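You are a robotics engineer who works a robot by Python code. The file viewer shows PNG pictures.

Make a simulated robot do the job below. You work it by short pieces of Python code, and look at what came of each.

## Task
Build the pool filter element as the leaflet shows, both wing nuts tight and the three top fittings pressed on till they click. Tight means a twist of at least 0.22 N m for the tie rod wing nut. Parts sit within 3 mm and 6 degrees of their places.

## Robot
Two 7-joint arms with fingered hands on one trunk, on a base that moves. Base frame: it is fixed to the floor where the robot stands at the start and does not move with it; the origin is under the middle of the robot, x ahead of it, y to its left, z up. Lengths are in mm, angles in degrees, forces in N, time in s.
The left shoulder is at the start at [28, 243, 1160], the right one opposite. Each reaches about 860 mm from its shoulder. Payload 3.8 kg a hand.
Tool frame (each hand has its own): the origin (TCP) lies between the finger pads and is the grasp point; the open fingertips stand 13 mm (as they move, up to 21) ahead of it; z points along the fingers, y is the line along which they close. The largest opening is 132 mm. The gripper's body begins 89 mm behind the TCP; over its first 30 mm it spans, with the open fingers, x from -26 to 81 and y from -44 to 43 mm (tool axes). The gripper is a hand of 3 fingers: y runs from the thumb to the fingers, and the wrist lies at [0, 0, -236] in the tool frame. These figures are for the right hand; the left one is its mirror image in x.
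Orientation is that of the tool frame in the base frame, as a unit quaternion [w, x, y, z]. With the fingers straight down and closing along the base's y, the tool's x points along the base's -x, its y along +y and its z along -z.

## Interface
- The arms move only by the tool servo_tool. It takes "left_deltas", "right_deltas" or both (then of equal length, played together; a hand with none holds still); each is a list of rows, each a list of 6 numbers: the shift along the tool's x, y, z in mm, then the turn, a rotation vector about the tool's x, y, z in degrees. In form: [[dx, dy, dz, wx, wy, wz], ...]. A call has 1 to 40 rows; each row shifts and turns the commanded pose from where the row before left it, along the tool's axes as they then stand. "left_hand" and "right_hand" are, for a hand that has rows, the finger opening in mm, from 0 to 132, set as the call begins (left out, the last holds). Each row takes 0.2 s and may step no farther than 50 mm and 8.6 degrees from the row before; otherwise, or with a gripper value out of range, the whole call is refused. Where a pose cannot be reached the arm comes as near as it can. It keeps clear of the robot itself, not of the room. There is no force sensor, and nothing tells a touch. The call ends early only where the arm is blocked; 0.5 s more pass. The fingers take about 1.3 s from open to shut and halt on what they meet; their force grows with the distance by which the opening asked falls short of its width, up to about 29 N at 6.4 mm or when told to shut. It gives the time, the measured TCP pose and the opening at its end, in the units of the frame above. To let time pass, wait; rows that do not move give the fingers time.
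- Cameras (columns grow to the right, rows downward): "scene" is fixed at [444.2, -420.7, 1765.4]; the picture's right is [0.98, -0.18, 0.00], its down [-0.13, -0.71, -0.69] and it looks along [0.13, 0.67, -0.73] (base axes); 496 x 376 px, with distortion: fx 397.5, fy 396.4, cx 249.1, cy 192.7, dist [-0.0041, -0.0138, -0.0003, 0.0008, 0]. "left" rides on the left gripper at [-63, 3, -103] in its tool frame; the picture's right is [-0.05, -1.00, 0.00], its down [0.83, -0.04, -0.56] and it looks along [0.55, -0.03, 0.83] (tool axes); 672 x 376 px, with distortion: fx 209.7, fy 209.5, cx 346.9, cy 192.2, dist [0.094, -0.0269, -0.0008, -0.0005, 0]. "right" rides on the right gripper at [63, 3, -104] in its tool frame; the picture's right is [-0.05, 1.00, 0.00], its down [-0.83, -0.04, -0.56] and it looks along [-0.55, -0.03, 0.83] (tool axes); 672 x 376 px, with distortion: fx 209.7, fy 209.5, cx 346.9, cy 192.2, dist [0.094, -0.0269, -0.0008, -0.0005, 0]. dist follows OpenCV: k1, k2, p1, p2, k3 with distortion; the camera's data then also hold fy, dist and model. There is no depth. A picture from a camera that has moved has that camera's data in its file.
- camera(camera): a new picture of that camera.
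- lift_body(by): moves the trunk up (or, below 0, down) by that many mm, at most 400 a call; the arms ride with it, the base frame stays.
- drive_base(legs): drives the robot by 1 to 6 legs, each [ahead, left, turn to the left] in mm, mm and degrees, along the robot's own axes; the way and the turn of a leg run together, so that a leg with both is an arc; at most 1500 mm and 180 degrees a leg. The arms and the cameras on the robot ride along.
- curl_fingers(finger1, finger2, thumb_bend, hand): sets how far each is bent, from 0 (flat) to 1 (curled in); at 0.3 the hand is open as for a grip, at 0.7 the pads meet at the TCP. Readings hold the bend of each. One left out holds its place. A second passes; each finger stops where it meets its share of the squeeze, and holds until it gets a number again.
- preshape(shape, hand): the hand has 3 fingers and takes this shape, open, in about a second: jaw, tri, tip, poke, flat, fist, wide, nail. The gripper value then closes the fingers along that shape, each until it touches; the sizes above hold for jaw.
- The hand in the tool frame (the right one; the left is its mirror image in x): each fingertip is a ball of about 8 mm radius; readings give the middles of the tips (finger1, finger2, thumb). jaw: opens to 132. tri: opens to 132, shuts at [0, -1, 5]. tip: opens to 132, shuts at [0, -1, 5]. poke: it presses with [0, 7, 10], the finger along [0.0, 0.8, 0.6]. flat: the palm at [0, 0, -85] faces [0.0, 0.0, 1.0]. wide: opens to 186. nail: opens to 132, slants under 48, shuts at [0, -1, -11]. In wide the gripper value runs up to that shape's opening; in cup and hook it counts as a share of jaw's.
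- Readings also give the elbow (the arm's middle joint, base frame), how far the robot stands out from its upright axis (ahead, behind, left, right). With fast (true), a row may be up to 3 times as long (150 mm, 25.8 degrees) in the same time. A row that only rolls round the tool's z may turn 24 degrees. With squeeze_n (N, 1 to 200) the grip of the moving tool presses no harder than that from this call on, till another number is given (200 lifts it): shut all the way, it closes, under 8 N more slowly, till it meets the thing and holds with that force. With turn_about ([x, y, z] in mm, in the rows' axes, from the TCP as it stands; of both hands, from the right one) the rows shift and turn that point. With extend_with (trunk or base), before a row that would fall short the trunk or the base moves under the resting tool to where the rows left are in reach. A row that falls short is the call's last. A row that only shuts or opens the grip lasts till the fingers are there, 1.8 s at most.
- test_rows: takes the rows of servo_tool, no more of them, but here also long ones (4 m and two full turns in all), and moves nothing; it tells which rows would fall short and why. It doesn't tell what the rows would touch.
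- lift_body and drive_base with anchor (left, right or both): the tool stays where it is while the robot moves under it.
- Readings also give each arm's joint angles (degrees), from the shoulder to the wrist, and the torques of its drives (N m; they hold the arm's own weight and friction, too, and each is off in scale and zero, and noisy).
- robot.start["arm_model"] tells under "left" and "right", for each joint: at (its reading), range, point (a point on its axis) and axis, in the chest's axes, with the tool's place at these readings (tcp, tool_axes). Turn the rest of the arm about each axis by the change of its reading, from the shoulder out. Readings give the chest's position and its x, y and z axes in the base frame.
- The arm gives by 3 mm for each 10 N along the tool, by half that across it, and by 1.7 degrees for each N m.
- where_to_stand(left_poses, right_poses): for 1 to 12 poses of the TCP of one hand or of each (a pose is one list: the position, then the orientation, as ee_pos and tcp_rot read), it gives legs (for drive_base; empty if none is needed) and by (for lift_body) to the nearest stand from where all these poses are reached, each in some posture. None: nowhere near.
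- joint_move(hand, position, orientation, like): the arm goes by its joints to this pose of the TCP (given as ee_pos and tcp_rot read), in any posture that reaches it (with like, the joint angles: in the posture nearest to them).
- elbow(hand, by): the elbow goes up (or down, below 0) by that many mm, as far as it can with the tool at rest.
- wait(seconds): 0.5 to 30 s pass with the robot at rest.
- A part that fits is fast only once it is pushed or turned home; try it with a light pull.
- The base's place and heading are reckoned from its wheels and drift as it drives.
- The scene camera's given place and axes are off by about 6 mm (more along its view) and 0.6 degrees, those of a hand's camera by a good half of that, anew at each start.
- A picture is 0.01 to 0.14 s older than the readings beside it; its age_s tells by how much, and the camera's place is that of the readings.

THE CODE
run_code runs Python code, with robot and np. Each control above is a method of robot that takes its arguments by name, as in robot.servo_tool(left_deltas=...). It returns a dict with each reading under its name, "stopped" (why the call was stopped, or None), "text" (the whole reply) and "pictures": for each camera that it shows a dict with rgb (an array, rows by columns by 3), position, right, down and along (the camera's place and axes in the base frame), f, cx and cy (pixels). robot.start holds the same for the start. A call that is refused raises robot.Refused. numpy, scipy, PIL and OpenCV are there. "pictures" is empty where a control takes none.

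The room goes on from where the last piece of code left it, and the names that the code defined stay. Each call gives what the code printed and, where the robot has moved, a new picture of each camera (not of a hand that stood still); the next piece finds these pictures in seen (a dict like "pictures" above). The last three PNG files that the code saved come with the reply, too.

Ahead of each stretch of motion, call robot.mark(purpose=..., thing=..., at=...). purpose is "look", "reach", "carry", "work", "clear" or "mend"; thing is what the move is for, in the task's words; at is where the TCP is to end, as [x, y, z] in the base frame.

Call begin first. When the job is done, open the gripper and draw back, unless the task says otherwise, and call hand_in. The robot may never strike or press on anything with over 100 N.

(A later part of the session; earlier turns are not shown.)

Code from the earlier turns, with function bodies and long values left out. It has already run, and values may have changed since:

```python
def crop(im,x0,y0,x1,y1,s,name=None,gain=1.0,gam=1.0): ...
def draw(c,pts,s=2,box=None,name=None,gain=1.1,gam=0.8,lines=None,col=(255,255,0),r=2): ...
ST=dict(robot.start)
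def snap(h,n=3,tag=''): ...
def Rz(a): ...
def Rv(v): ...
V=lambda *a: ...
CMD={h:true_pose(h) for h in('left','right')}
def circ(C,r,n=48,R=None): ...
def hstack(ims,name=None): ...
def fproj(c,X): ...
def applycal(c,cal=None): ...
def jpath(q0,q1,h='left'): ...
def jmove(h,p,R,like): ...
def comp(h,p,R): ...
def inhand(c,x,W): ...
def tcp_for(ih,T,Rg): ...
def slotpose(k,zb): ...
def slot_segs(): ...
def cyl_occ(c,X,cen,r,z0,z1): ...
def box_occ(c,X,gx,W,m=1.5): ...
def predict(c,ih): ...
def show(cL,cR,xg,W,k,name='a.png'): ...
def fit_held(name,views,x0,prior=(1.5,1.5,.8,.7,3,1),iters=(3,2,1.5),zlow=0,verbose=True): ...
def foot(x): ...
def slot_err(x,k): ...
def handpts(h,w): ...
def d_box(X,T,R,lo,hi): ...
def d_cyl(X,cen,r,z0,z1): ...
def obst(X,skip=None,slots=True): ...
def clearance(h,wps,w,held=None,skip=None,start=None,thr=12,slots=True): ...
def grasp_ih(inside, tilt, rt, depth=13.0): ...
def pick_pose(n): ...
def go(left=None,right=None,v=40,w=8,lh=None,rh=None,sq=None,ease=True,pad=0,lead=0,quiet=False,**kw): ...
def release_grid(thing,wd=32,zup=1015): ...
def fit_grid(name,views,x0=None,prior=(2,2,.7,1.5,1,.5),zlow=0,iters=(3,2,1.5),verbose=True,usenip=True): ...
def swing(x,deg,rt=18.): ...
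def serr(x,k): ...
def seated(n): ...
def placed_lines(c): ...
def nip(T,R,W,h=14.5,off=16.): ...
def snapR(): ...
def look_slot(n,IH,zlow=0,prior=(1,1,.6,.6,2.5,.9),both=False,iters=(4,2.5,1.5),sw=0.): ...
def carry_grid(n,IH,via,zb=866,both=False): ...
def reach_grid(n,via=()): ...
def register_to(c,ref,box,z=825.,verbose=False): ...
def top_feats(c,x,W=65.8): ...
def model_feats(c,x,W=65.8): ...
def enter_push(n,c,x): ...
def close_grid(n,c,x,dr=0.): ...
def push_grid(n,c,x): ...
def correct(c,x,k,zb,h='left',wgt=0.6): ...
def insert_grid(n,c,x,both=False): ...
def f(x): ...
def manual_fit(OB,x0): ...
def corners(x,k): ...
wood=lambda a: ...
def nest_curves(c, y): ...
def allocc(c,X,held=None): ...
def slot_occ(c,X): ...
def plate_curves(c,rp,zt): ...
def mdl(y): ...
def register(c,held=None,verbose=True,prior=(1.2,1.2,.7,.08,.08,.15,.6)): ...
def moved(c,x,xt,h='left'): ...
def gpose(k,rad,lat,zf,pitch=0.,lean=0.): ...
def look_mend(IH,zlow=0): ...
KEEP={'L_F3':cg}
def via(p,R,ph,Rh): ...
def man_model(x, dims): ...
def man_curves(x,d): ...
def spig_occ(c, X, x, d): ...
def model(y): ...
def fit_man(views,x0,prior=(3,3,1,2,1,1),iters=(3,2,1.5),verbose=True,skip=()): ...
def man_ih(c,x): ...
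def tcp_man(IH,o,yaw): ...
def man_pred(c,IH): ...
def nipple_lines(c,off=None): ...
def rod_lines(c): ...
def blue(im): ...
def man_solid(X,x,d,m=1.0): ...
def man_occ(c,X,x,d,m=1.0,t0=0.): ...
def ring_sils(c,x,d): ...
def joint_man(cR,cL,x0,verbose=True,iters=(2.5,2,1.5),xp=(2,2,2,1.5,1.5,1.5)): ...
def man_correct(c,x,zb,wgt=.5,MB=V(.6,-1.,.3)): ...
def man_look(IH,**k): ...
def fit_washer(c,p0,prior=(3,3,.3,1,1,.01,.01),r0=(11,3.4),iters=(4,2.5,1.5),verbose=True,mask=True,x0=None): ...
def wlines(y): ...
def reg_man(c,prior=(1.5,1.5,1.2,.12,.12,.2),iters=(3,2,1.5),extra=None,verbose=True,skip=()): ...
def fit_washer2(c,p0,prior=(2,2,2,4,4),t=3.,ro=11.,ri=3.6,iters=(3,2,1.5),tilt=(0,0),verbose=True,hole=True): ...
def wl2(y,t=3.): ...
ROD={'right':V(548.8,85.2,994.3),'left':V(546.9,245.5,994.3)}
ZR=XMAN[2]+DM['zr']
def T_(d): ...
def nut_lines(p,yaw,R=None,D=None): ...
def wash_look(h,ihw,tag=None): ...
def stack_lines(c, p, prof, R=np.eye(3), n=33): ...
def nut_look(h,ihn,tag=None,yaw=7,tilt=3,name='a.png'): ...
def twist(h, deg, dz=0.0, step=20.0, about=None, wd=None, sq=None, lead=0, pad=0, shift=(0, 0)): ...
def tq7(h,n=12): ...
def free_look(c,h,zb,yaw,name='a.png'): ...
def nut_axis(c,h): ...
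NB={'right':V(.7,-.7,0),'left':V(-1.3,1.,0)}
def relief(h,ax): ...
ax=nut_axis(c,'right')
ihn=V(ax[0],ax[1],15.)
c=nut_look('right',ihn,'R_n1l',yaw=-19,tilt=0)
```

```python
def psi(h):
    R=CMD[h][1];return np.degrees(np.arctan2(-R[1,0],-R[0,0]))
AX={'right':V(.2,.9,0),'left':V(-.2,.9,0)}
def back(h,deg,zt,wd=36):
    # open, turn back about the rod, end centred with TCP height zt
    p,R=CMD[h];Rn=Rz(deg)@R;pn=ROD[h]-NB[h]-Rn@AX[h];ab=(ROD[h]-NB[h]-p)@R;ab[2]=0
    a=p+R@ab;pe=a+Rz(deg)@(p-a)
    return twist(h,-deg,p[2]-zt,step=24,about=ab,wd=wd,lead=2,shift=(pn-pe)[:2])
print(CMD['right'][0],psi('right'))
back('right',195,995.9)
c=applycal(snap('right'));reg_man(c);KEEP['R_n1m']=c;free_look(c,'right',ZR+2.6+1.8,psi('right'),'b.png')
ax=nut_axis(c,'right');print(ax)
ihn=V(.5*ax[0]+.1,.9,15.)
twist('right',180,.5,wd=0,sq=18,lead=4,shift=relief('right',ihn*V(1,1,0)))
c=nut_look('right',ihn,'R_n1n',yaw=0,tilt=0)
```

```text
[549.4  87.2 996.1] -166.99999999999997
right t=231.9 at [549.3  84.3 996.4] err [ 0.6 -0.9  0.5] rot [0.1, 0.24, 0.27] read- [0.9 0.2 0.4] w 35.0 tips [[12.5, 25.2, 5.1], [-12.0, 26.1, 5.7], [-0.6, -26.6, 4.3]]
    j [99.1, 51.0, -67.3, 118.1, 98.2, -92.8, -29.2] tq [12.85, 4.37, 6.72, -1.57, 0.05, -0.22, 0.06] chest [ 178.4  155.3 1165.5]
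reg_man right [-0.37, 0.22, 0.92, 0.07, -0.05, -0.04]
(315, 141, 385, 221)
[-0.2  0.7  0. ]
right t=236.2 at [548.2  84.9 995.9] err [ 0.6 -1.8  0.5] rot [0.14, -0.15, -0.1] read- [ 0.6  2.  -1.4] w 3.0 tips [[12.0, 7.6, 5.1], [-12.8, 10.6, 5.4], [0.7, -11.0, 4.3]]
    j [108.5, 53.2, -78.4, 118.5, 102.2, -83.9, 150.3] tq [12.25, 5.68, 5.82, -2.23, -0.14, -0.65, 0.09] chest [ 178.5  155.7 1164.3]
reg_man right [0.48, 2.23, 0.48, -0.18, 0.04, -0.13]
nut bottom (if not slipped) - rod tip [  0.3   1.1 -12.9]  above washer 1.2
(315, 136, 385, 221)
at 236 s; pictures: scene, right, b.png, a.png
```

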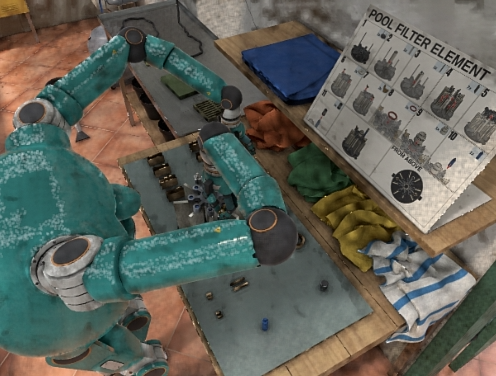

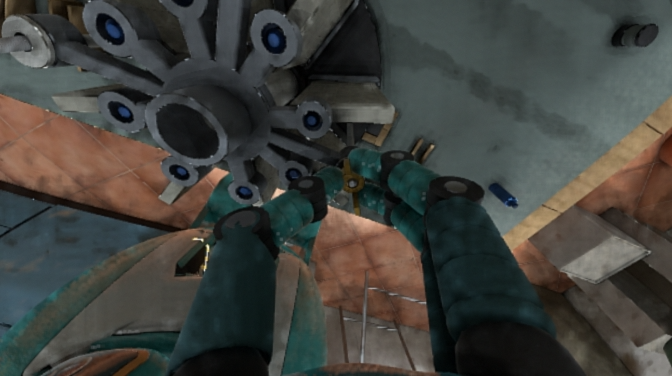

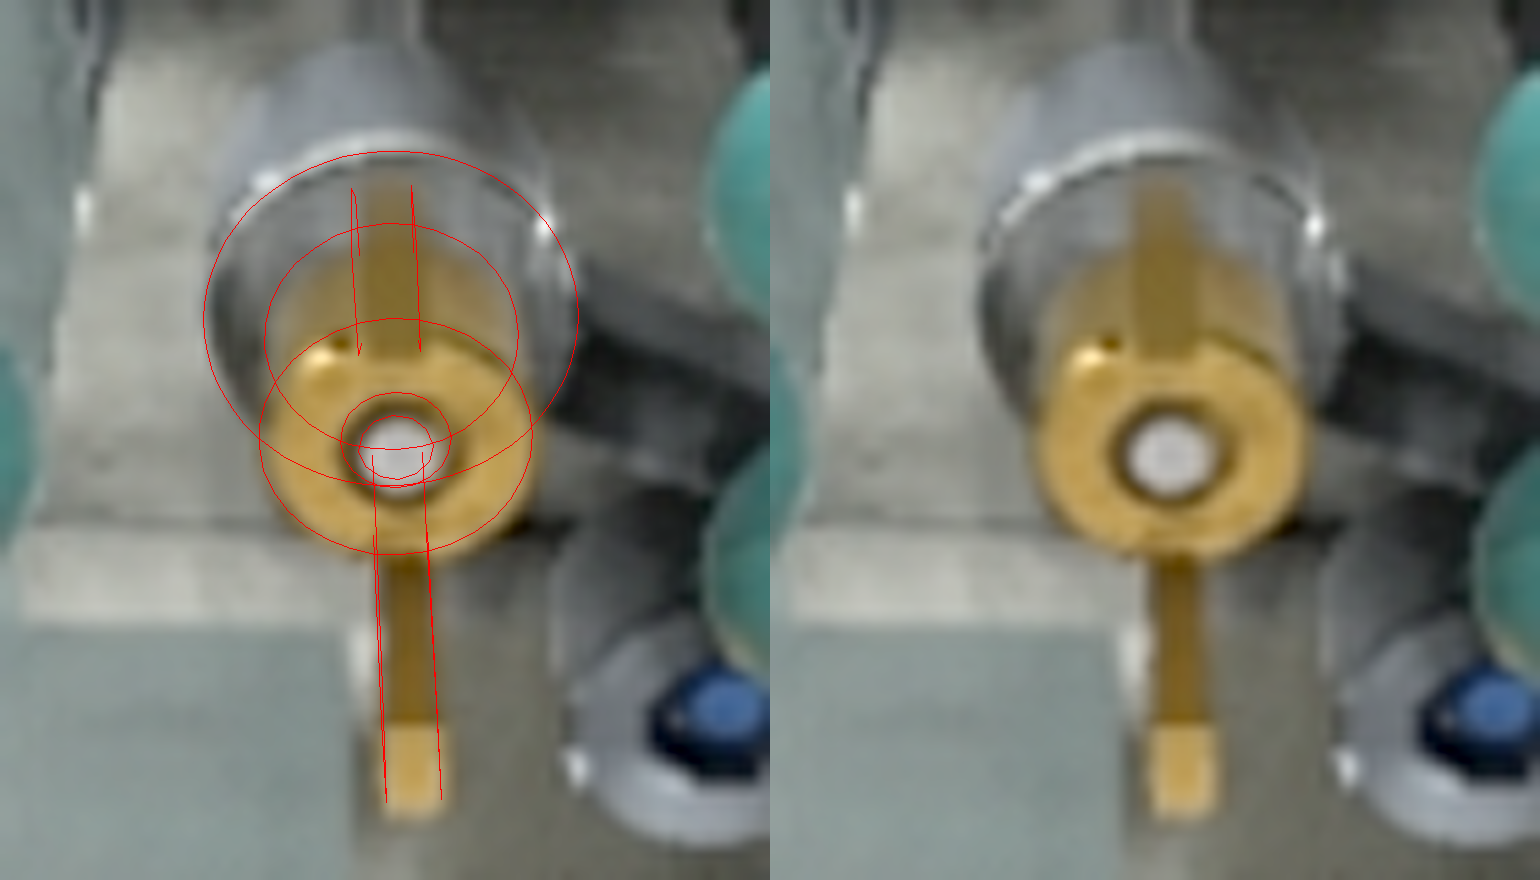

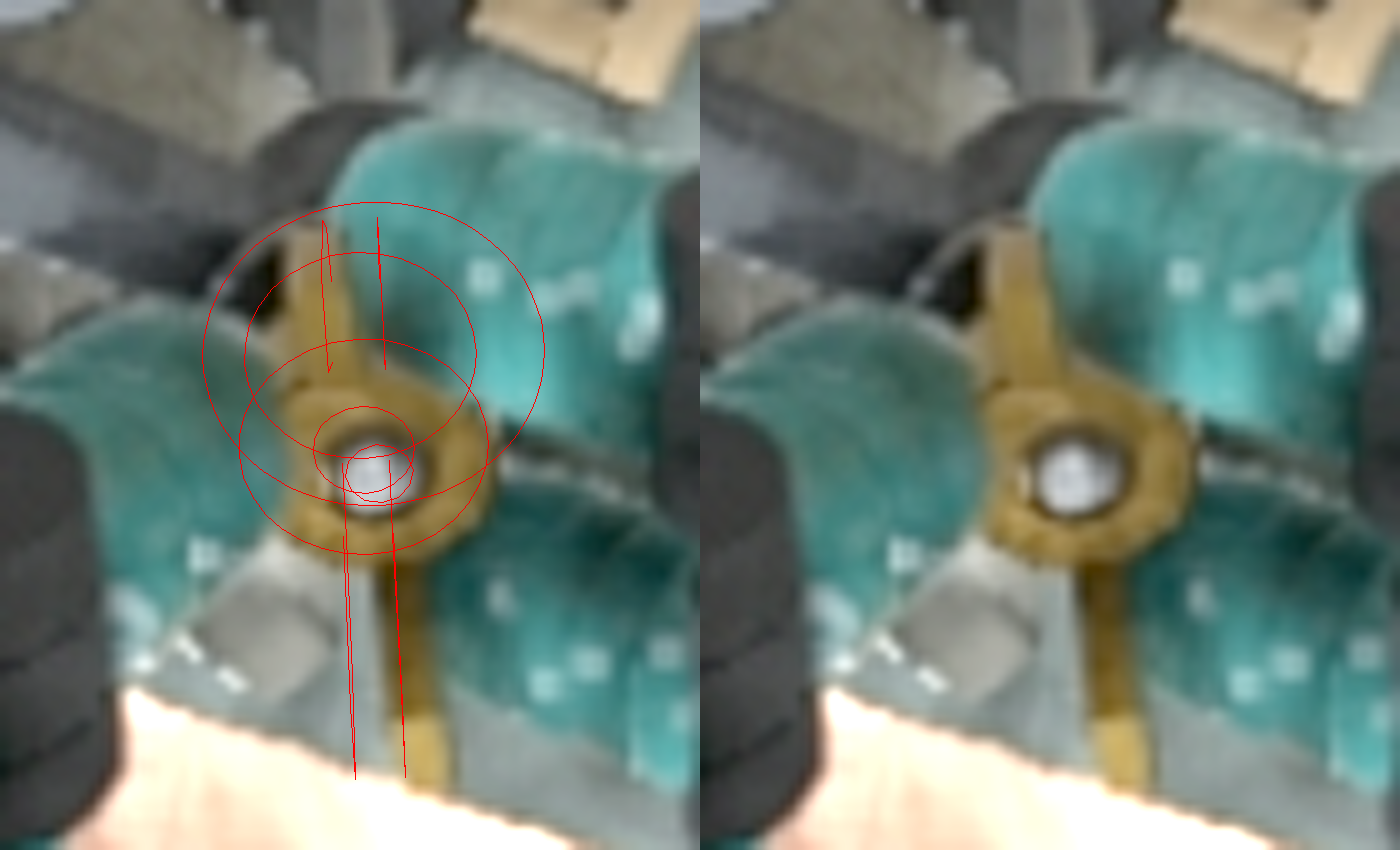

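```python
p,R=CMD['right']
go(right=[(p+V(0,0,3.5),R)],v=2)
c=nut_look('right',ihn,'R_n1o',yaw=-6,tilt=0)
```

```text
right t=236.7 at [550.3  86.8 994.7] err [ 2.6  0.1 -4.2] rot [0.1, 0.14, -0.23] read- [-0.9  0.1  2. ] w 3.0 tips [[12.0, 7.6, 5.1], [-12.8, 10.6, 5.4], [0.7, -11.0, 4.3]]
    j [108.6, 53.2, -78.3, 118.4, 102.4, -84.0, 150.1] tq [14.76, 7.36, 8.03, -3.18, -0.5, -1.21, 0.0] chest [ 178.7  155.9 1164.2]
reg_man right [-1.53, 0.9, 0.85, -0.26, 0.05, -0.18]
nut bottom (if not slipped) - rod tip [  0.4   1.6 -13.8]  above washer 0.3
(315, 136, 385, 221)
at 237 s; pictures: scene, a.png
```

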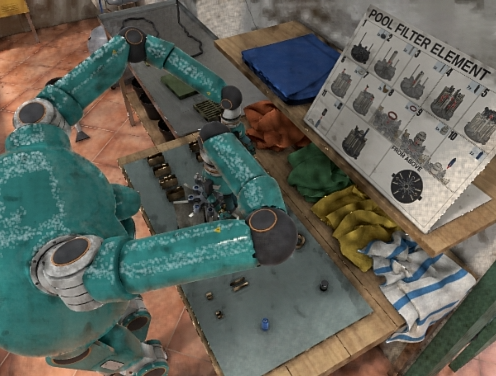

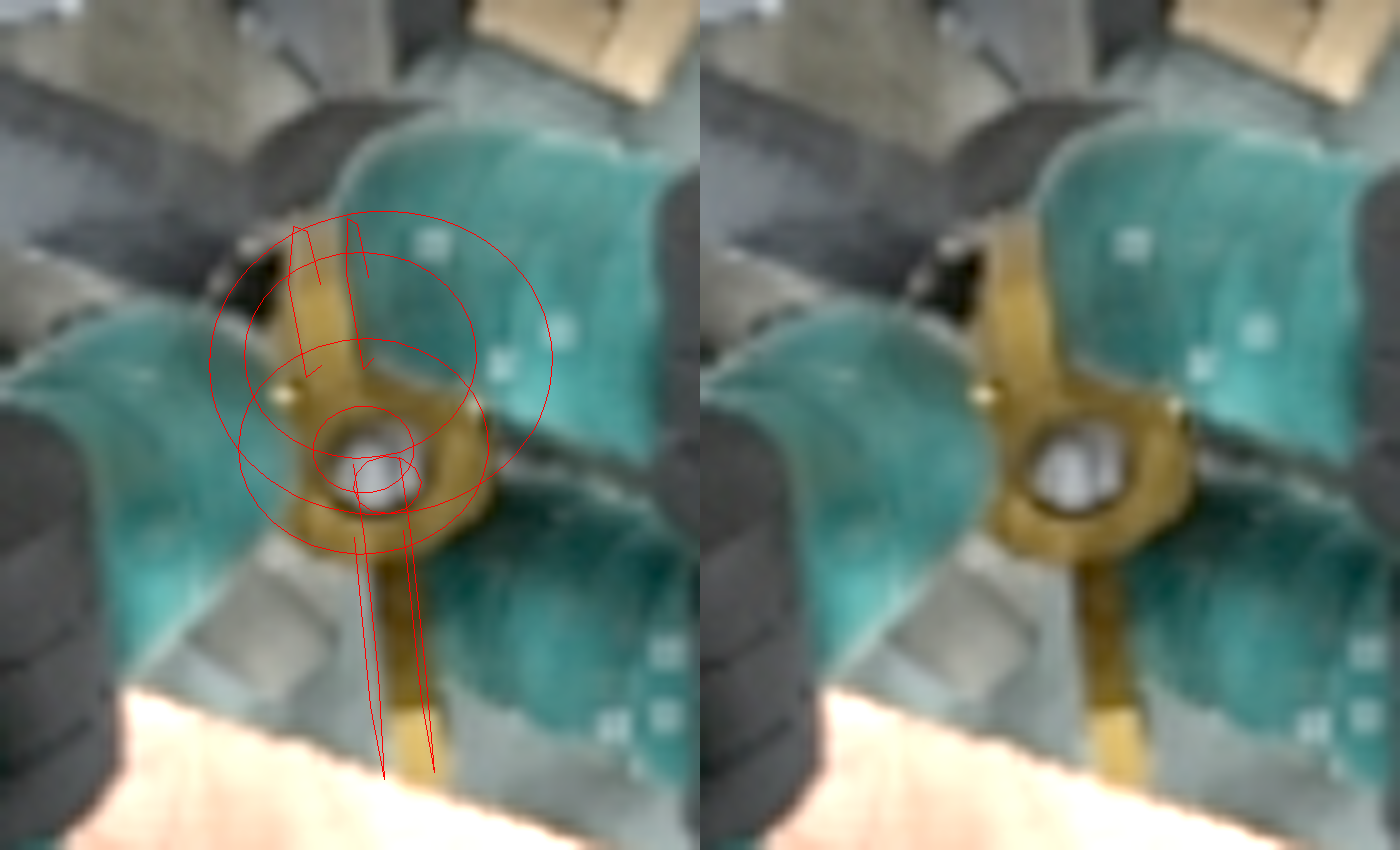

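```python
def asym(h):
    T=np.array(ST[h+'_fingertips']);return (T[1,1]-T[0,1])*(1 if h=='right' else -1)
def stroke(h,total=180,sub=90,sq=18,lim=.17):
    global ihn
    c=applycal(snap(h));reg_man(c,verbose=False);ax=nut_axis(c,h);print('axis in hand',np.round(ax,1))
    ihn=V(.5*ax[0]+.5*AX[h][0],.9,15.);done=0;first=True
    while done<total-1:
        d=min(sub,total-done)
        twist(h,d,d/360,**(dict(wd=0,sq=sq,lead=4,shift=relief(h,ihn*V(1,1,0))) if first else {}));first=False;done+=d
        t7=ST[h+'_joint torques'][6];print('   turned',done,'t7',t7,'asym',round(asym(h),1))
        if t7>lim or asym(h)>7.5: return True
    return False
back('right',186,995.0)
c=applycal(snap('right'));reg_man(c);KEEP['R_n1p']=c;free_look(c,'right',ZR+2.6+1.8,psi('right'),'b.png')
hit=stroke('right')
c=nut_look('right',ihn,'R_n1q',yaw=0,tilt=0)
```

```text
right t=240.2 at [550.1  84.2 995.4] err [ 1.3 -1.1  0.4] rot [0.1, 0.09, 0.32] read- [-0.2  0.   0.1] w 35.9 tips [[12.6, 26.2, 5.3], [-12.1, 26.0, 4.1], [0.2, -27.2, 3.5]]
    j [99.7, 51.1, -67.7, 118.2, 98.4, -92.6, -35.1] tq [12.42, 4.21, 6.9, -1.73, -0.05, -0.16, 0.0] chest [ 178.3  155.5 1164.3]
reg_man right [-1.37, 1.08, 1.16, 0.05, -0.06, -0.16]
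(314, 141, 384, 221)
axis in hand [-0.1 -0.1  0. ]
right t=244.1 at [549.2  84.  993.9] err [ 1.8 -1.3 -0.9] rot [-0.07, 0.19, -0.08] read- [-1.4  0.8  2.5] w 4.5 tips [[11.4, 8.0, 4.6], [-11.9, 8.5, 5.1], [0.6, -11.2, 4.4]]
    j [102.7, 52.0, -71.6, 118.5, 99.8, -89.4, 55.1] tq [13.45, 3.86, 7.06, -2.0, -0.18, 0.46, 0.08] chest [ 178.9  155.7 1164.6]
   turned 90 t7 0.08 asym 0.5
right t=245.8 at [549.4  85.2 994.6] err [ 1.9 -1.4  0.1] rot [-0.04, -0.07, 0.03] read- [-1.3  1.4  0.3] w 4.5 tips [[11.4, 8.0, 4.6], [-11.9, 8.5, 5.1], [0.6, -11.2, 4.4]]
    j [107.9, 53.1, -77.8, 118.6, 101.9, -84.5, 144.3] tq [13.25, 6.07, 6.12, -1.98, -0.23, -0.66, 0.06] chest [ 177.   156.  1164.6]
   turned 180 t7 0.06 asym 0.5
reg_man right [-0.54, 1.1, 1.09, 0.02, 0.03, 0.36]
nut bottom (if not slipped) - rod tip [  0.6   0.4 -13.7]  above washer 0.4
(315, 135, 385, 220)
at 246 s; pictures: scene, right, b.png, a.png
```

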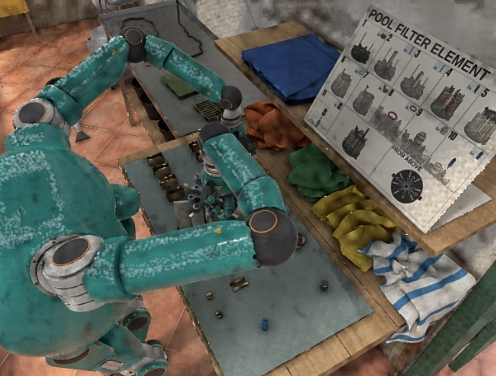

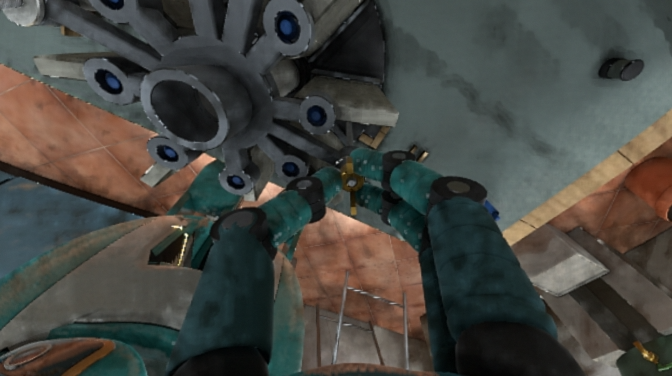

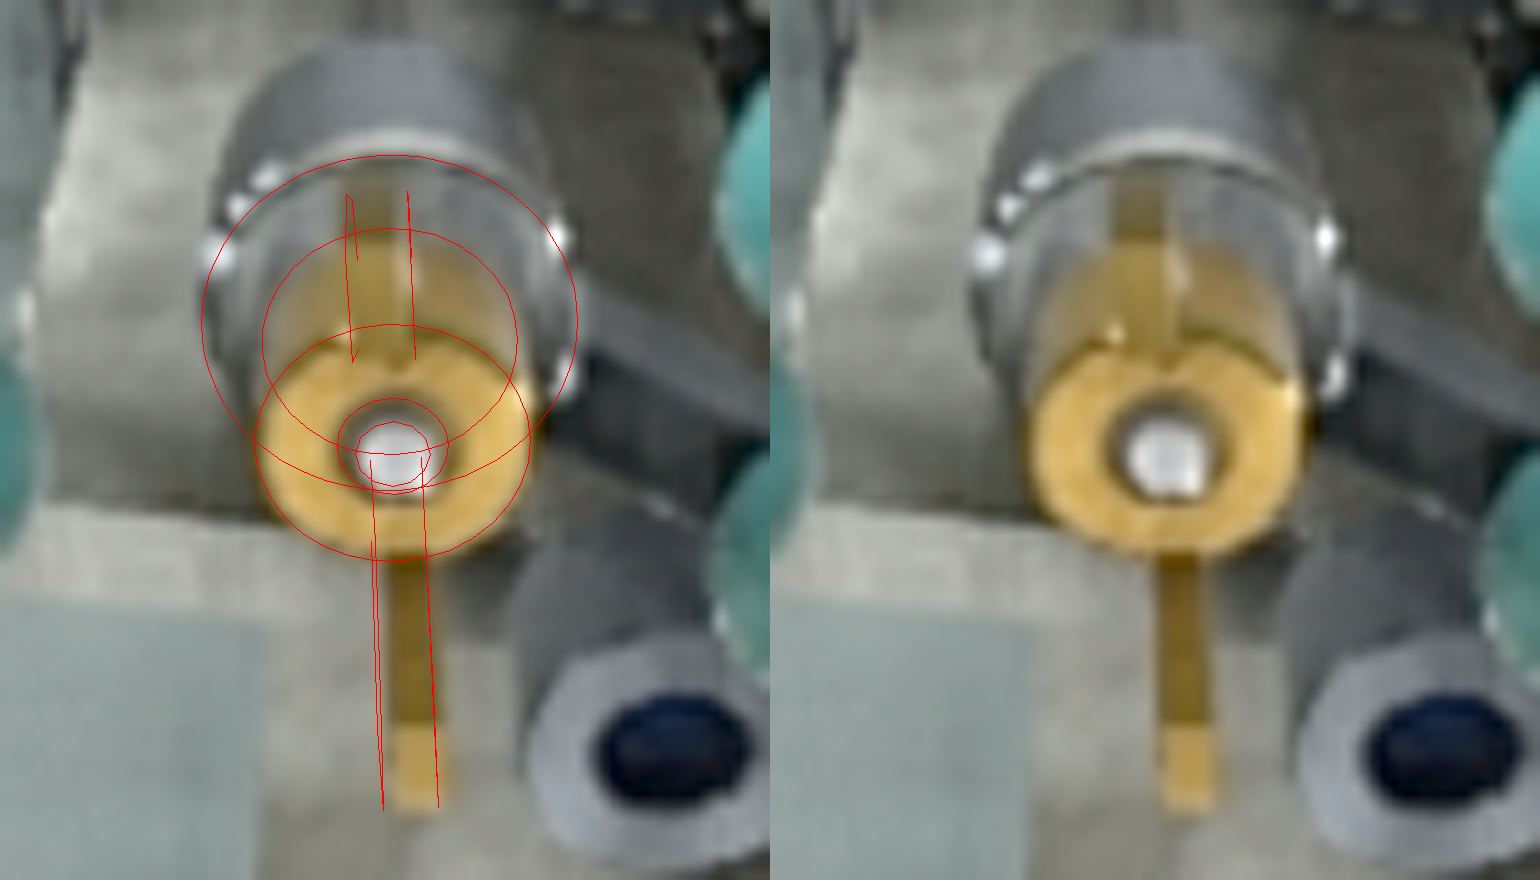

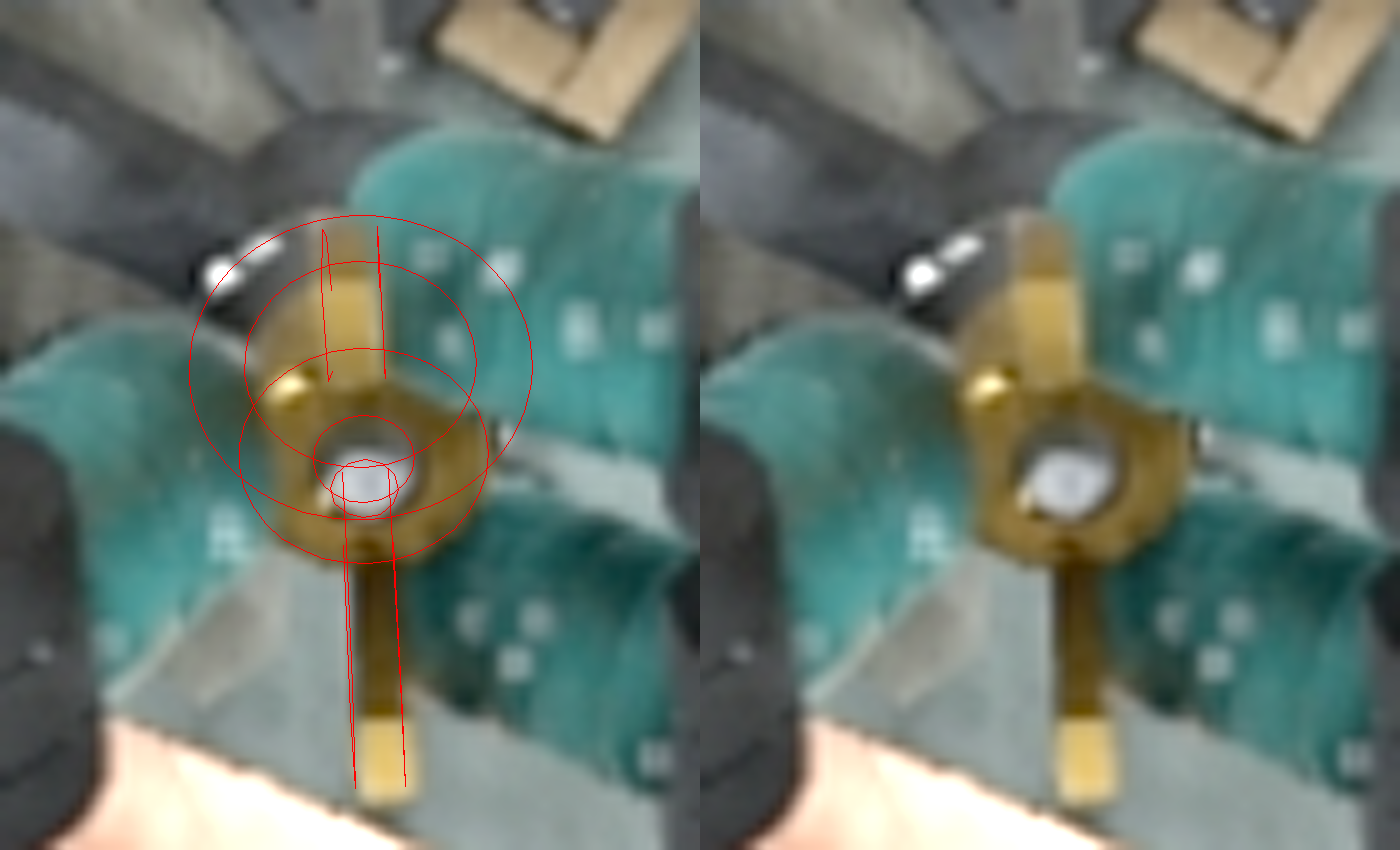

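```python
TOT=1026;zt=995.0
for i in range(3):
    back('right',182,zt);zt-=.3
    hit=stroke('right');TOT+=180
    if hit: break
c=nut_look('right',ihn,'R_n1r',yaw=0,tilt=0);print(hit,i)
```

```text
right t=249.2 at [548.8  85.1 995.4] err [ 0.  -0.2  0.4] rot [0.31, 0.09, 0.53] read- [-0.4 -0.6 -0.1] w 36.3 tips [[11.7, 25.8, 5.1], [-12.3, 25.9, 4.6], [0.7, -27.3, 3.6]]
    j [98.6, 51.0, -66.8, 118.3, 97.9, -93.1, -37.1] tq [12.42, 4.05, 6.8, -1.69, 0.07, -0.24, -0.02] chest [ 178.   155.3 1164.7]
axis in hand [-0.4  0.5  0. ]
right t=252.6 at [548.3  84.7 995. ] err [ 1.  -0.8  0.2] rot [0.23, -0.17, 0.2] read- [-0.7  0.6 -0.7] w 5.0 tips [[12.7, 7.2, 5.4], [-12.3, 8.0, 5.3], [0.9, -12.9, 5.1]]
    j [103.0, 52.2, -71.8, 118.8, 99.7, -89.0, 53.0] tq [12.64, 6.41, 6.75, -2.65, -0.52, -0.62, 0.11] chest [ 178.5  156.2 1162.9]
   turned 90 t7 0.11 asym 0.8
right t=254.1 at [549.5  86.2 993.8] err [ 1.8 -0.5 -0.7] rot [-0.18, 0.09, -0.23] read- [0.2 0.4 1.1] w 5.0 tips [[12.5, 6.8, 4.9], [-12.3, 8.0, 5.3], [0.9, -12.9, 5.1]]
    j [107.6, 52.8, -77.7, 118.0, 101.8, -84.8, 142.1] tq [12.72, 5.39, 5.96, -1.03, 0.51, -0.63, 0.08] chest [ 178.8  156.9 1165.3]
   turned 180 t7 0.08 asym 1.2
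right t=257.6 at [549.9  83.  994.3] err [ 1.1 -2.3 -0.4] rot [-0.02, 0.08, 0.16] read- [0.2 2.5 0.4] w 35.4 tips [[12.5, 25.9, 5.5], [-12.4, 25.7, 4.8], [0.2, -27.2, 4.2]]
    j [98.6, 50.6, -66.7, 117.9, 97.8, -93.4, -39.0] tq [12.72, 5.03, 6.8, -0.97, -0.05, -0.07, 0.08] chest [ 178.7  156.4 1165.1]
axis in hand [-0.7  2.6  0. ]
right t=261.0 at [549.7  84.8 994.8] err [ 2.5 -0.7  0.3] rot [-0.25, -0.25, 0.31] read- [-0.8 -0.3  0.2] w 7.6 tips [[11.3, 5.8, 4.0], [-12.1, 8.5, 5.3], [-0.4, -13.2, 3.6]]
    j [102.6, 51.7, -71.4, 118.5, 99.4, -89.9, 51.1] tq [13.47, 4.47, 7.0, -1.79, -0.4, 0.02, -0.02] chest [ 178.4  154.9 1163.6]
   turned 90 t7 -0.02 asym 2.7
right t=262.6 at [549.6  85.2 993.4] err [ 1.9 -1.6 -0.8] rot [-0.19, 0.24, 0.32] read- [-0.8  0.6  1.2] w 7.7 tips [[11.3, 5.8, 4.0], [-11.9, 10.0, 3.9], [-0.4, -13.2, 3.6]]
    j [106.8, 52.7, -76.8, 118.1, 101.6, -85.5, 139.9] tq [13.31, 4.31, 6.39, -1.96, -0.06, -0.26, 0.08] chest [ 178.4  155.1 1163.9]
   turned 180 t7 0.08 asym 4.2
right t=266.1 at [549.8  85.  993.8] err [ 0.9 -0.3 -0.6] rot [0.06, 0.15, 0.46] read- [-0.1 -1.1  1.5] w 35.7 tips [[11.0, 25.9, 4.8], [-13.0, 26.1, 4.6], [-0.2, -27.0, 4.2]]
    j [99.5, 51.2, -67.4, 118.2, 98.3, -92.8, -41.3] tq [12.41, 4.09, 6.75, -1.54, 0.17, -0.24, -0.01] chest [ 179.8  156.6 1164.8]
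axis in hand [0.6 0.8 0. ]
right t=269.7 at [549.   84.5 994.5] err [ 1.4 -0.6  0.3] rot [0.17, -0.04, -0.09] read- [ 0.3  0.5 -1.5] w 4.7 tips [[11.5, 4.9, 5.1], [-11.8, 10.3, 4.4], [-1.1, -12.4, 4.2]]
    j [102.4, 52.2, -71.1, 118.7, 99.5, -89.5, 49.1] tq [13.5, 6.24, 6.41, -2.22, -0.64, -0.44, 0.11] chest [ 179.3  156.7 1165.1]
   turned 90 t7 0.11 asym 5.4
right t=271.2 at [548.9  84.1 995.4] err [ 1.7 -2.2  1.5] rot [-0.2, -0.27, 0.03] read- [ 1.2  1.9 -1.8] w 4.1 tips [[12.0, 5.5, 4.5], [-11.8, 10.1, 6.3], [-1.1, -12.4, 4.2]]
    j [107.1, 52.9, -76.9, 118.6, 101.2, -85.3, 138.5] tq [12.4, 5.46, 5.82, -1.2, 0.25, -0.61, 0.06] chest [ 179.1  156.4 1165. ]
   turned 180 t7 0.06 asym 4.6
reg_man right [0.85, 2.13, 0.01, 0.07, -0.07, 0.35]
nut bottom (if not slipped) - rod tip [  1.9   0.6 -13.9]  above washer 0.2
(315, 135, 385, 220)
False 2
at 271 s; pictures: scene, right, a.png
```

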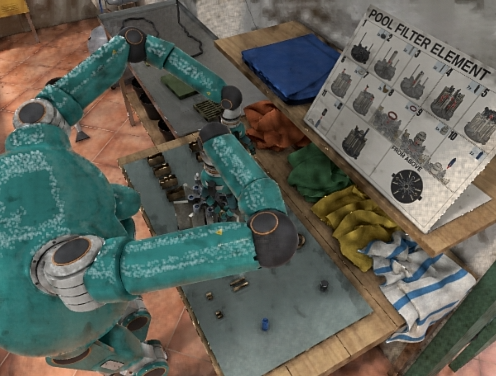

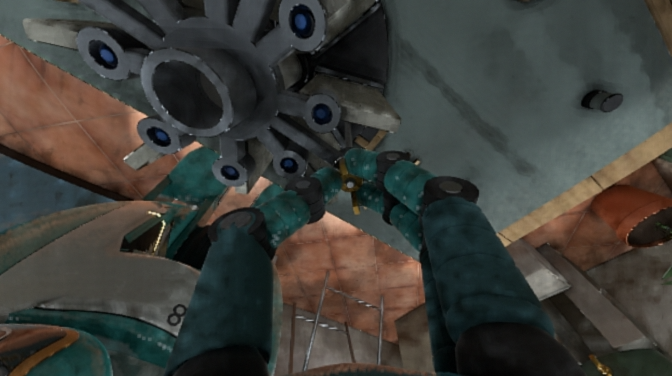

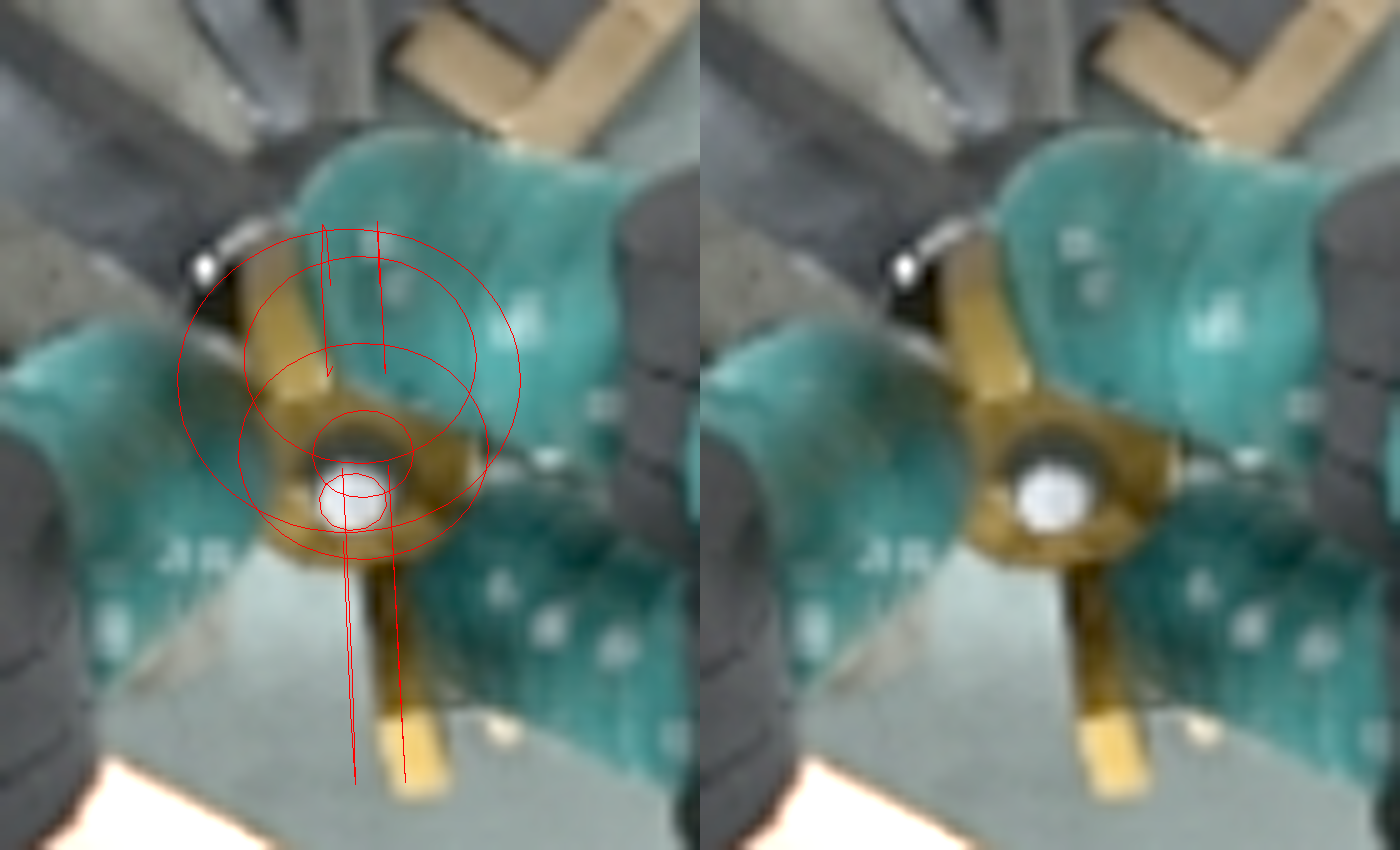

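```python
NB['right']=V(1.1,-.5,0)
back('right',192,994.6)
c=applycal(snap('right'));reg_man(c);KEEP['R_n1s']=c;free_look(c,'right',ZR+2.6,psi('right'),'b.png')
hit=stroke('right',180,60,sq=20)
c=nut_look('right',ihn,'R_n1t',yaw=0,tilt=0);print(hit)
```

```text
right t=274.7 at [549.6  83.9 995.3] err [ 1.1 -1.4  0.7] rot [-0.07, -0.14, 0.29] read- [-0.8  1.5 -0.2] w 35.5 tips [[11.3, 25.4, 5.5], [-12.1, 25.6, 6.3], [-0.2, -26.9, 4.2]]
    j [98.4, 50.7, -66.3, 118.3, 97.6, -93.8, -52.8] tq [12.57, 5.08, 6.97, -1.37, 0.12, -0.04, 0.03] chest [ 178.8  156.2 1165. ]
reg_man right [-0.8, 0.95, 1.27, 0.05, -0.03, -0.03]
(314, 140, 384, 220)
axis in hand [-0.3  0.3  0. ]
right t=277.8 at [549.1  84.5 993.4] err [ 1.5 -0.3 -1.1] rot [0.1, -0.17, 0.01] read- [-0.3  0.6  0.8] w 4.0 tips [[12.1, 7.1, 4.5], [-11.4, 8.5, 5.9], [0.2, -11.3, 3.5]]
    j [100.7, 51.7, -69.4, 118.6, 98.7, -91.0, 7.2] tq [12.61, 4.9, 6.31, -1.3, -0.1, -0.1, 0.01] chest [ 179.2  156.4 1164.5]
   turned 60 t7 0.01 asym 1.4
right t=279.1 at [548.8  84.1 994.3] err [ 2.  -1.3  0. ] rot [-0.17, -0.34, -0.02] read- [-0.9  0.5  0.9] w 4.1 tips [[12.1, 7.1, 4.5], [-11.4, 9.7, 6.3], [0.2, -11.3, 3.5]]
    j [103.7, 52.2, -72.7, 118.8, 99.9, -88.6, 67.3] tq [12.32, 4.74, 6.39, -1.76, -0.13, -0.34, 0.03] chest [ 178.1  156.3 1163.1]
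   turned 120 t7 0.03 asym 2.6
right t=280.4 at [550.   85.2 994.7] err [ 3.  -1.1  0.6] rot [-0.05, 0.03, 0.04] read- [-1.6  0.5  0.8] w 3.3 tips [[12.1, 7.1, 4.5], [-11.4, 9.7, 6.3], [0.2, -11.3, 3.5]]
    j [106.4, 52.8, -76.1, 118.5, 101.3, -85.8, 126.4] tq [12.57, 4.92, 6.04, -1.42, 0.7, -0.65, 0.11] chest [ 178.   156.4 1163.4]
   turned 180 t7 0.11 asym 2.6
reg_man right [-1.38, 1.58, 1.06, -0.19, -0.06, -0.1]
nut bottom (if not slipped) - rod tip [  0.5   0.9 -13.6]  above washer 0.5
(315, 136, 385, 221)
False
at 280 s; pictures: scene, right, b.png, a.png
```

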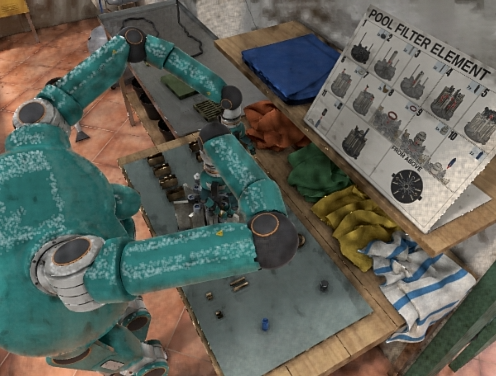

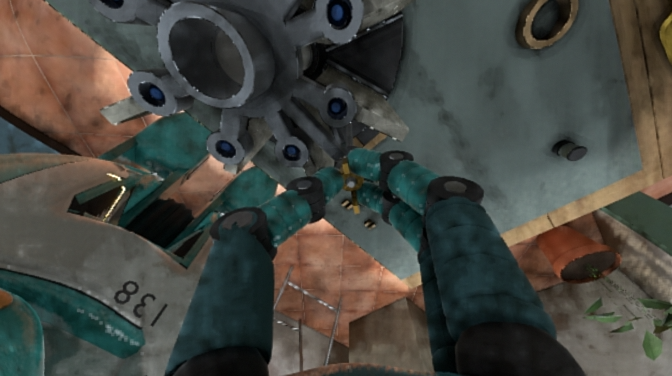

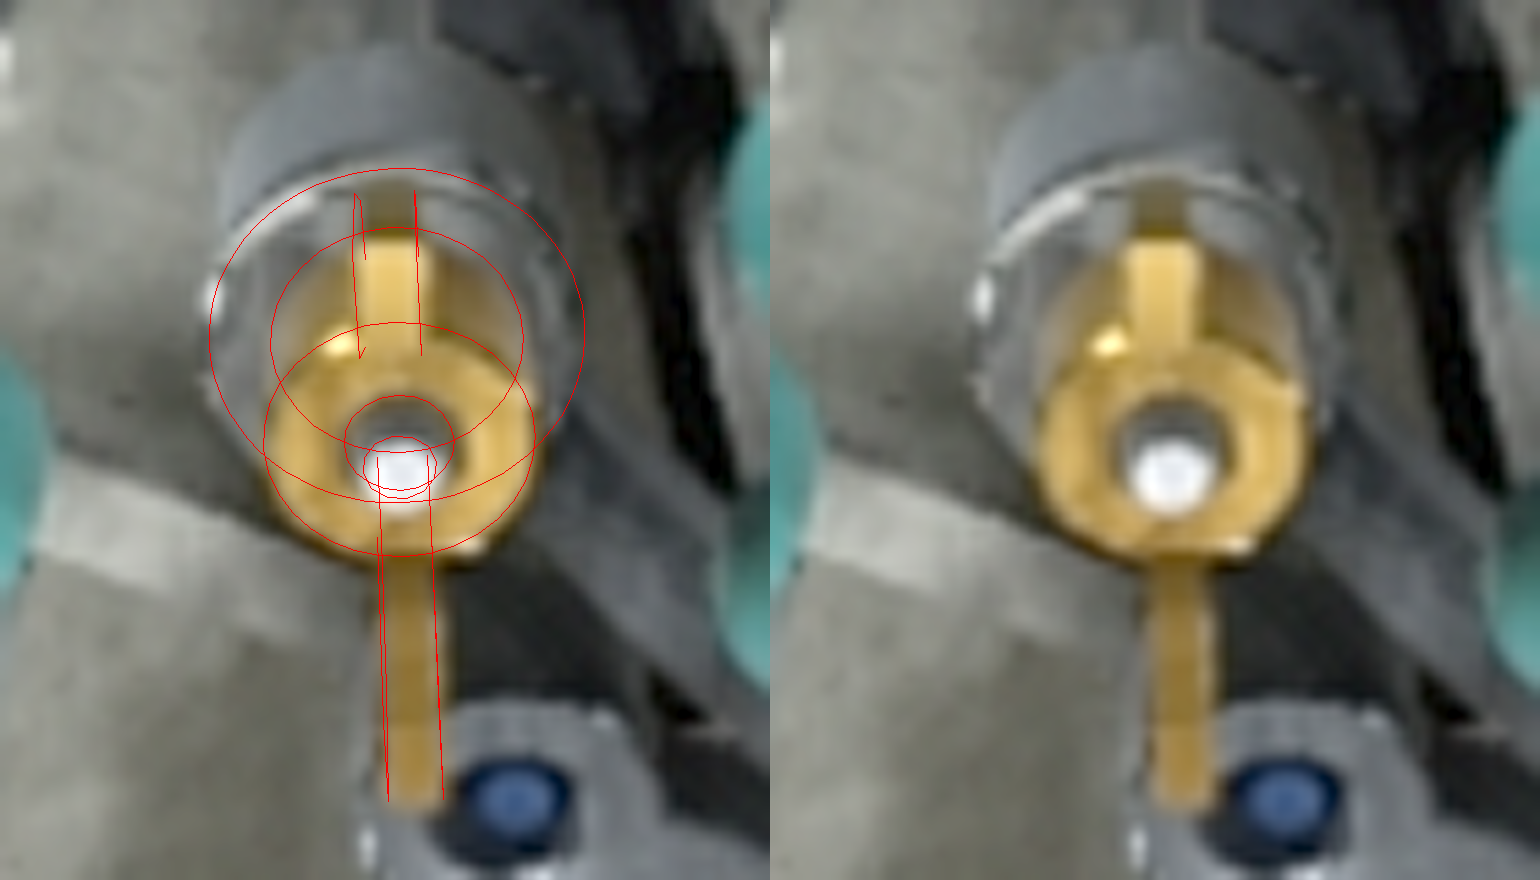

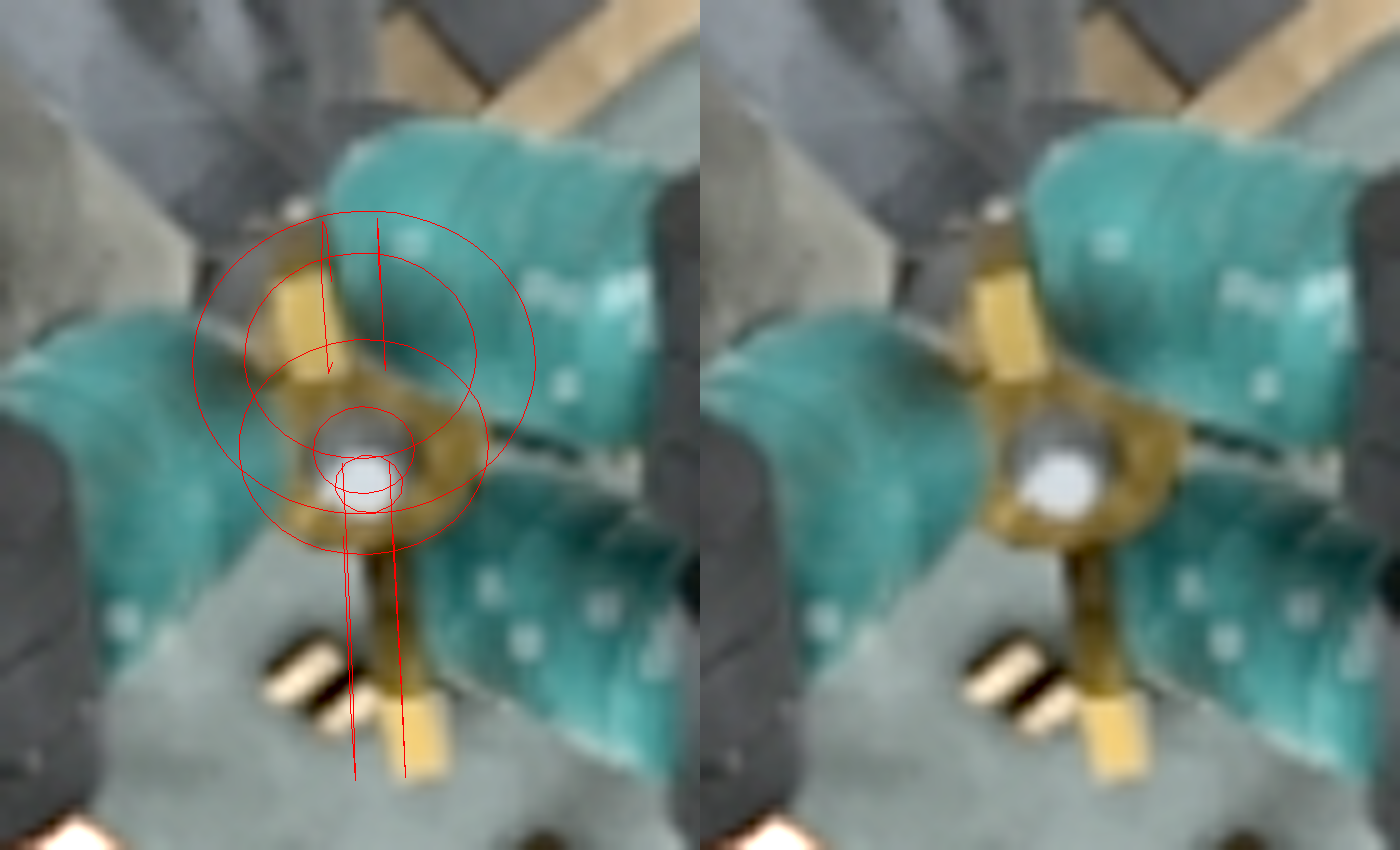

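```python
for i in range(2):
    back('right',180+min(12,max(0,asym('right')*2.7)),994.4)
    hit=stroke('right',180,60,sq=20)
    if hit: break
c=nut_look('right',ihn,'R_n1u',yaw=0,tilt=0);print(hit,i)
```

```text
right t=284.0 at [550.2  84.3 994. ] err [ 1.6 -1.1 -0.4] rot [0.12, 0.08, 0.36] read- [-0.7  0.6  0.4] w 35.3 tips [[12.0, 25.8, 5.0], [-11.9, 26.1, 5.0], [-0.2, -26.6, 4.2]]
    j [98.2, 50.6, -66.3, 118.1, 97.6, -93.6, -60.1] tq [12.56, 4.89, 6.87, -1.14, -0.03, -0.16, 0.0] chest [ 177.7  156.1 1163.5]
axis in hand [ 0.2 -0.2  0. ]
right t=287.1 at [549.7  84.7 993.7] err [ 1.8 -0.1 -0.6] rot [0.24, 0.03, -0.24] read- [-0.8 -1.5  0.5] w 4.8 tips [[12.3, 6.7, 3.9], [-11.5, 10.0, 6.2], [0.3, -12.7, 3.7]]
    j [100.1, 51.6, -68.9, 118.5, 98.5, -91.3, 0.3] tq [12.44, 6.05, 6.75, -1.9, -0.46, -0.48, 0.12] chest [ 178.1  157.1 1165.2]
   turned 60 t7 0.12 asym 3.3
right t=288.4 at [548.4  84.7 993.7] err [ 1.4 -0.4 -0.3] rot [-0.1, -0.27, 0.12] read- [0.2 1.3 1.2] w 4.6 tips [[12.3, 6.7, 3.9], [-11.5, 10.0, 6.2], [0.3, -12.7, 3.7]]
    j [102.8, 52.0, -71.9, 118.7, 99.4, -89.1, 60.1] tq [12.37, 5.32, 6.76, -1.63, -0.06, -0.36, 0.03] chest [ 178.4  156.8 1165. ]
   turned 120 t7 0.03 asym 3.3
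right t=289.7 at [549.2  85.3 993.8] err [ 2.4 -0.7 -0.1] rot [-0.05, -0.46, -0.05] read- [0.7 1.4 0.4] w 4.6 tips [[11.6, 5.4, 3.5], [-11.5, 10.0, 6.2], [0.0, -11.9, 4.5]]
    j [105.5, 52.6, -75.5, 118.7, 100.4, -86.2, 119.9] tq [12.64, 5.36, 5.92, -1.08, 0.47, -0.68, 0.14] chest [ 178.1  157.1 1165.6]
   turned 180 t7 0.14 asym 4.6
right t=293.2 at [549.2  83.7 994.7] err [ 0.6 -1.9  0.3] rot [-0.03, -0.02, 0.63] read- [2.1 0.4 1. ] w 35.7 tips [[11.9, 26.7, 5.0], [-12.7, 26.1, 6.0], [0.1, -26.7, 4.8]]
    j [97.5, 50.1, -65.2, 118.0, 97.2, -94.8, -72.0] tq [12.92, 5.15, 6.73, -0.99, 0.0, -0.1, 0.06] chest [ 178.6  155.9 1164.6]
axis in hand [1.3 0.3 0. ]
right t=296.3 at [549.2  84.4 993.2] err [ 0.6 -0.5 -1. ] rot [-0.11, 0.31, -0.03] read- [ 0.5 -1.5  2.1] w 4.5 tips [[11.7, 8.2, 5.5], [-12.4, 8.6, 5.1], [0.9, -12.0, 3.7]]
    j [99.7, 51.0, -68.0, 118.0, 98.4, -92.5, -11.9] tq [13.08, 4.41, 7.17, -1.73, -0.21, 0.46, 0.09] chest [ 178.3  155.6 1164.7]
   turned 60 t7 0.09 asym 0.4
right t=297.6 at [550.   83.5 995. ] err [ 2.5 -1.1  0.9] rot [-0.27, -0.04, 0.34] read- [-2.   1.3  0.1] w 5.3 tips [[11.9, 8.9, 4.8], [-12.4, 8.6, 5.1], [-0.3, -13.5, 5.1]]
    j [101.8, 51.8, -71.0, 118.4, 99.2, -90.0, 47.6] tq [13.23, 4.38, 6.72, -1.56, -0.12, -0.29, 0.03] chest [ 178.7  156.1 1165.3]
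   turned 120 t7 0.03 asym -0.3
right t=298.9 at [548.8  85.5 995.3] err [2.2 0.2 1.4] rot [-0.19, 0.04, 0.22] read- [-0.9 -0.7 -0.9] w 4.8 tips [[11.9, 8.9, 4.8], [-12.4, 8.6, 5.1], [-0.3, -12.1, 4.2]]
    j [104.5, 52.4, -74.2, 118.5, 100.5, -87.5, 107.6] tq [13.0, 4.52, 6.64, -1.78, 0.04, -0.25, 0.01] chest [ 178.8  156.2 1165.2]
   turned 180 t7 0.01 asym -0.3
reg_man right [-0.82, 0.39, -2.06, -0.1, -0.07, -0.12]
nut bottom (if not slipped) - rod tip [  0.3   1.  -16. ]  above washer -2.0
(315, 135, 385, 220)
False 1
at 299 s; pictures: scene, right, a.png
```

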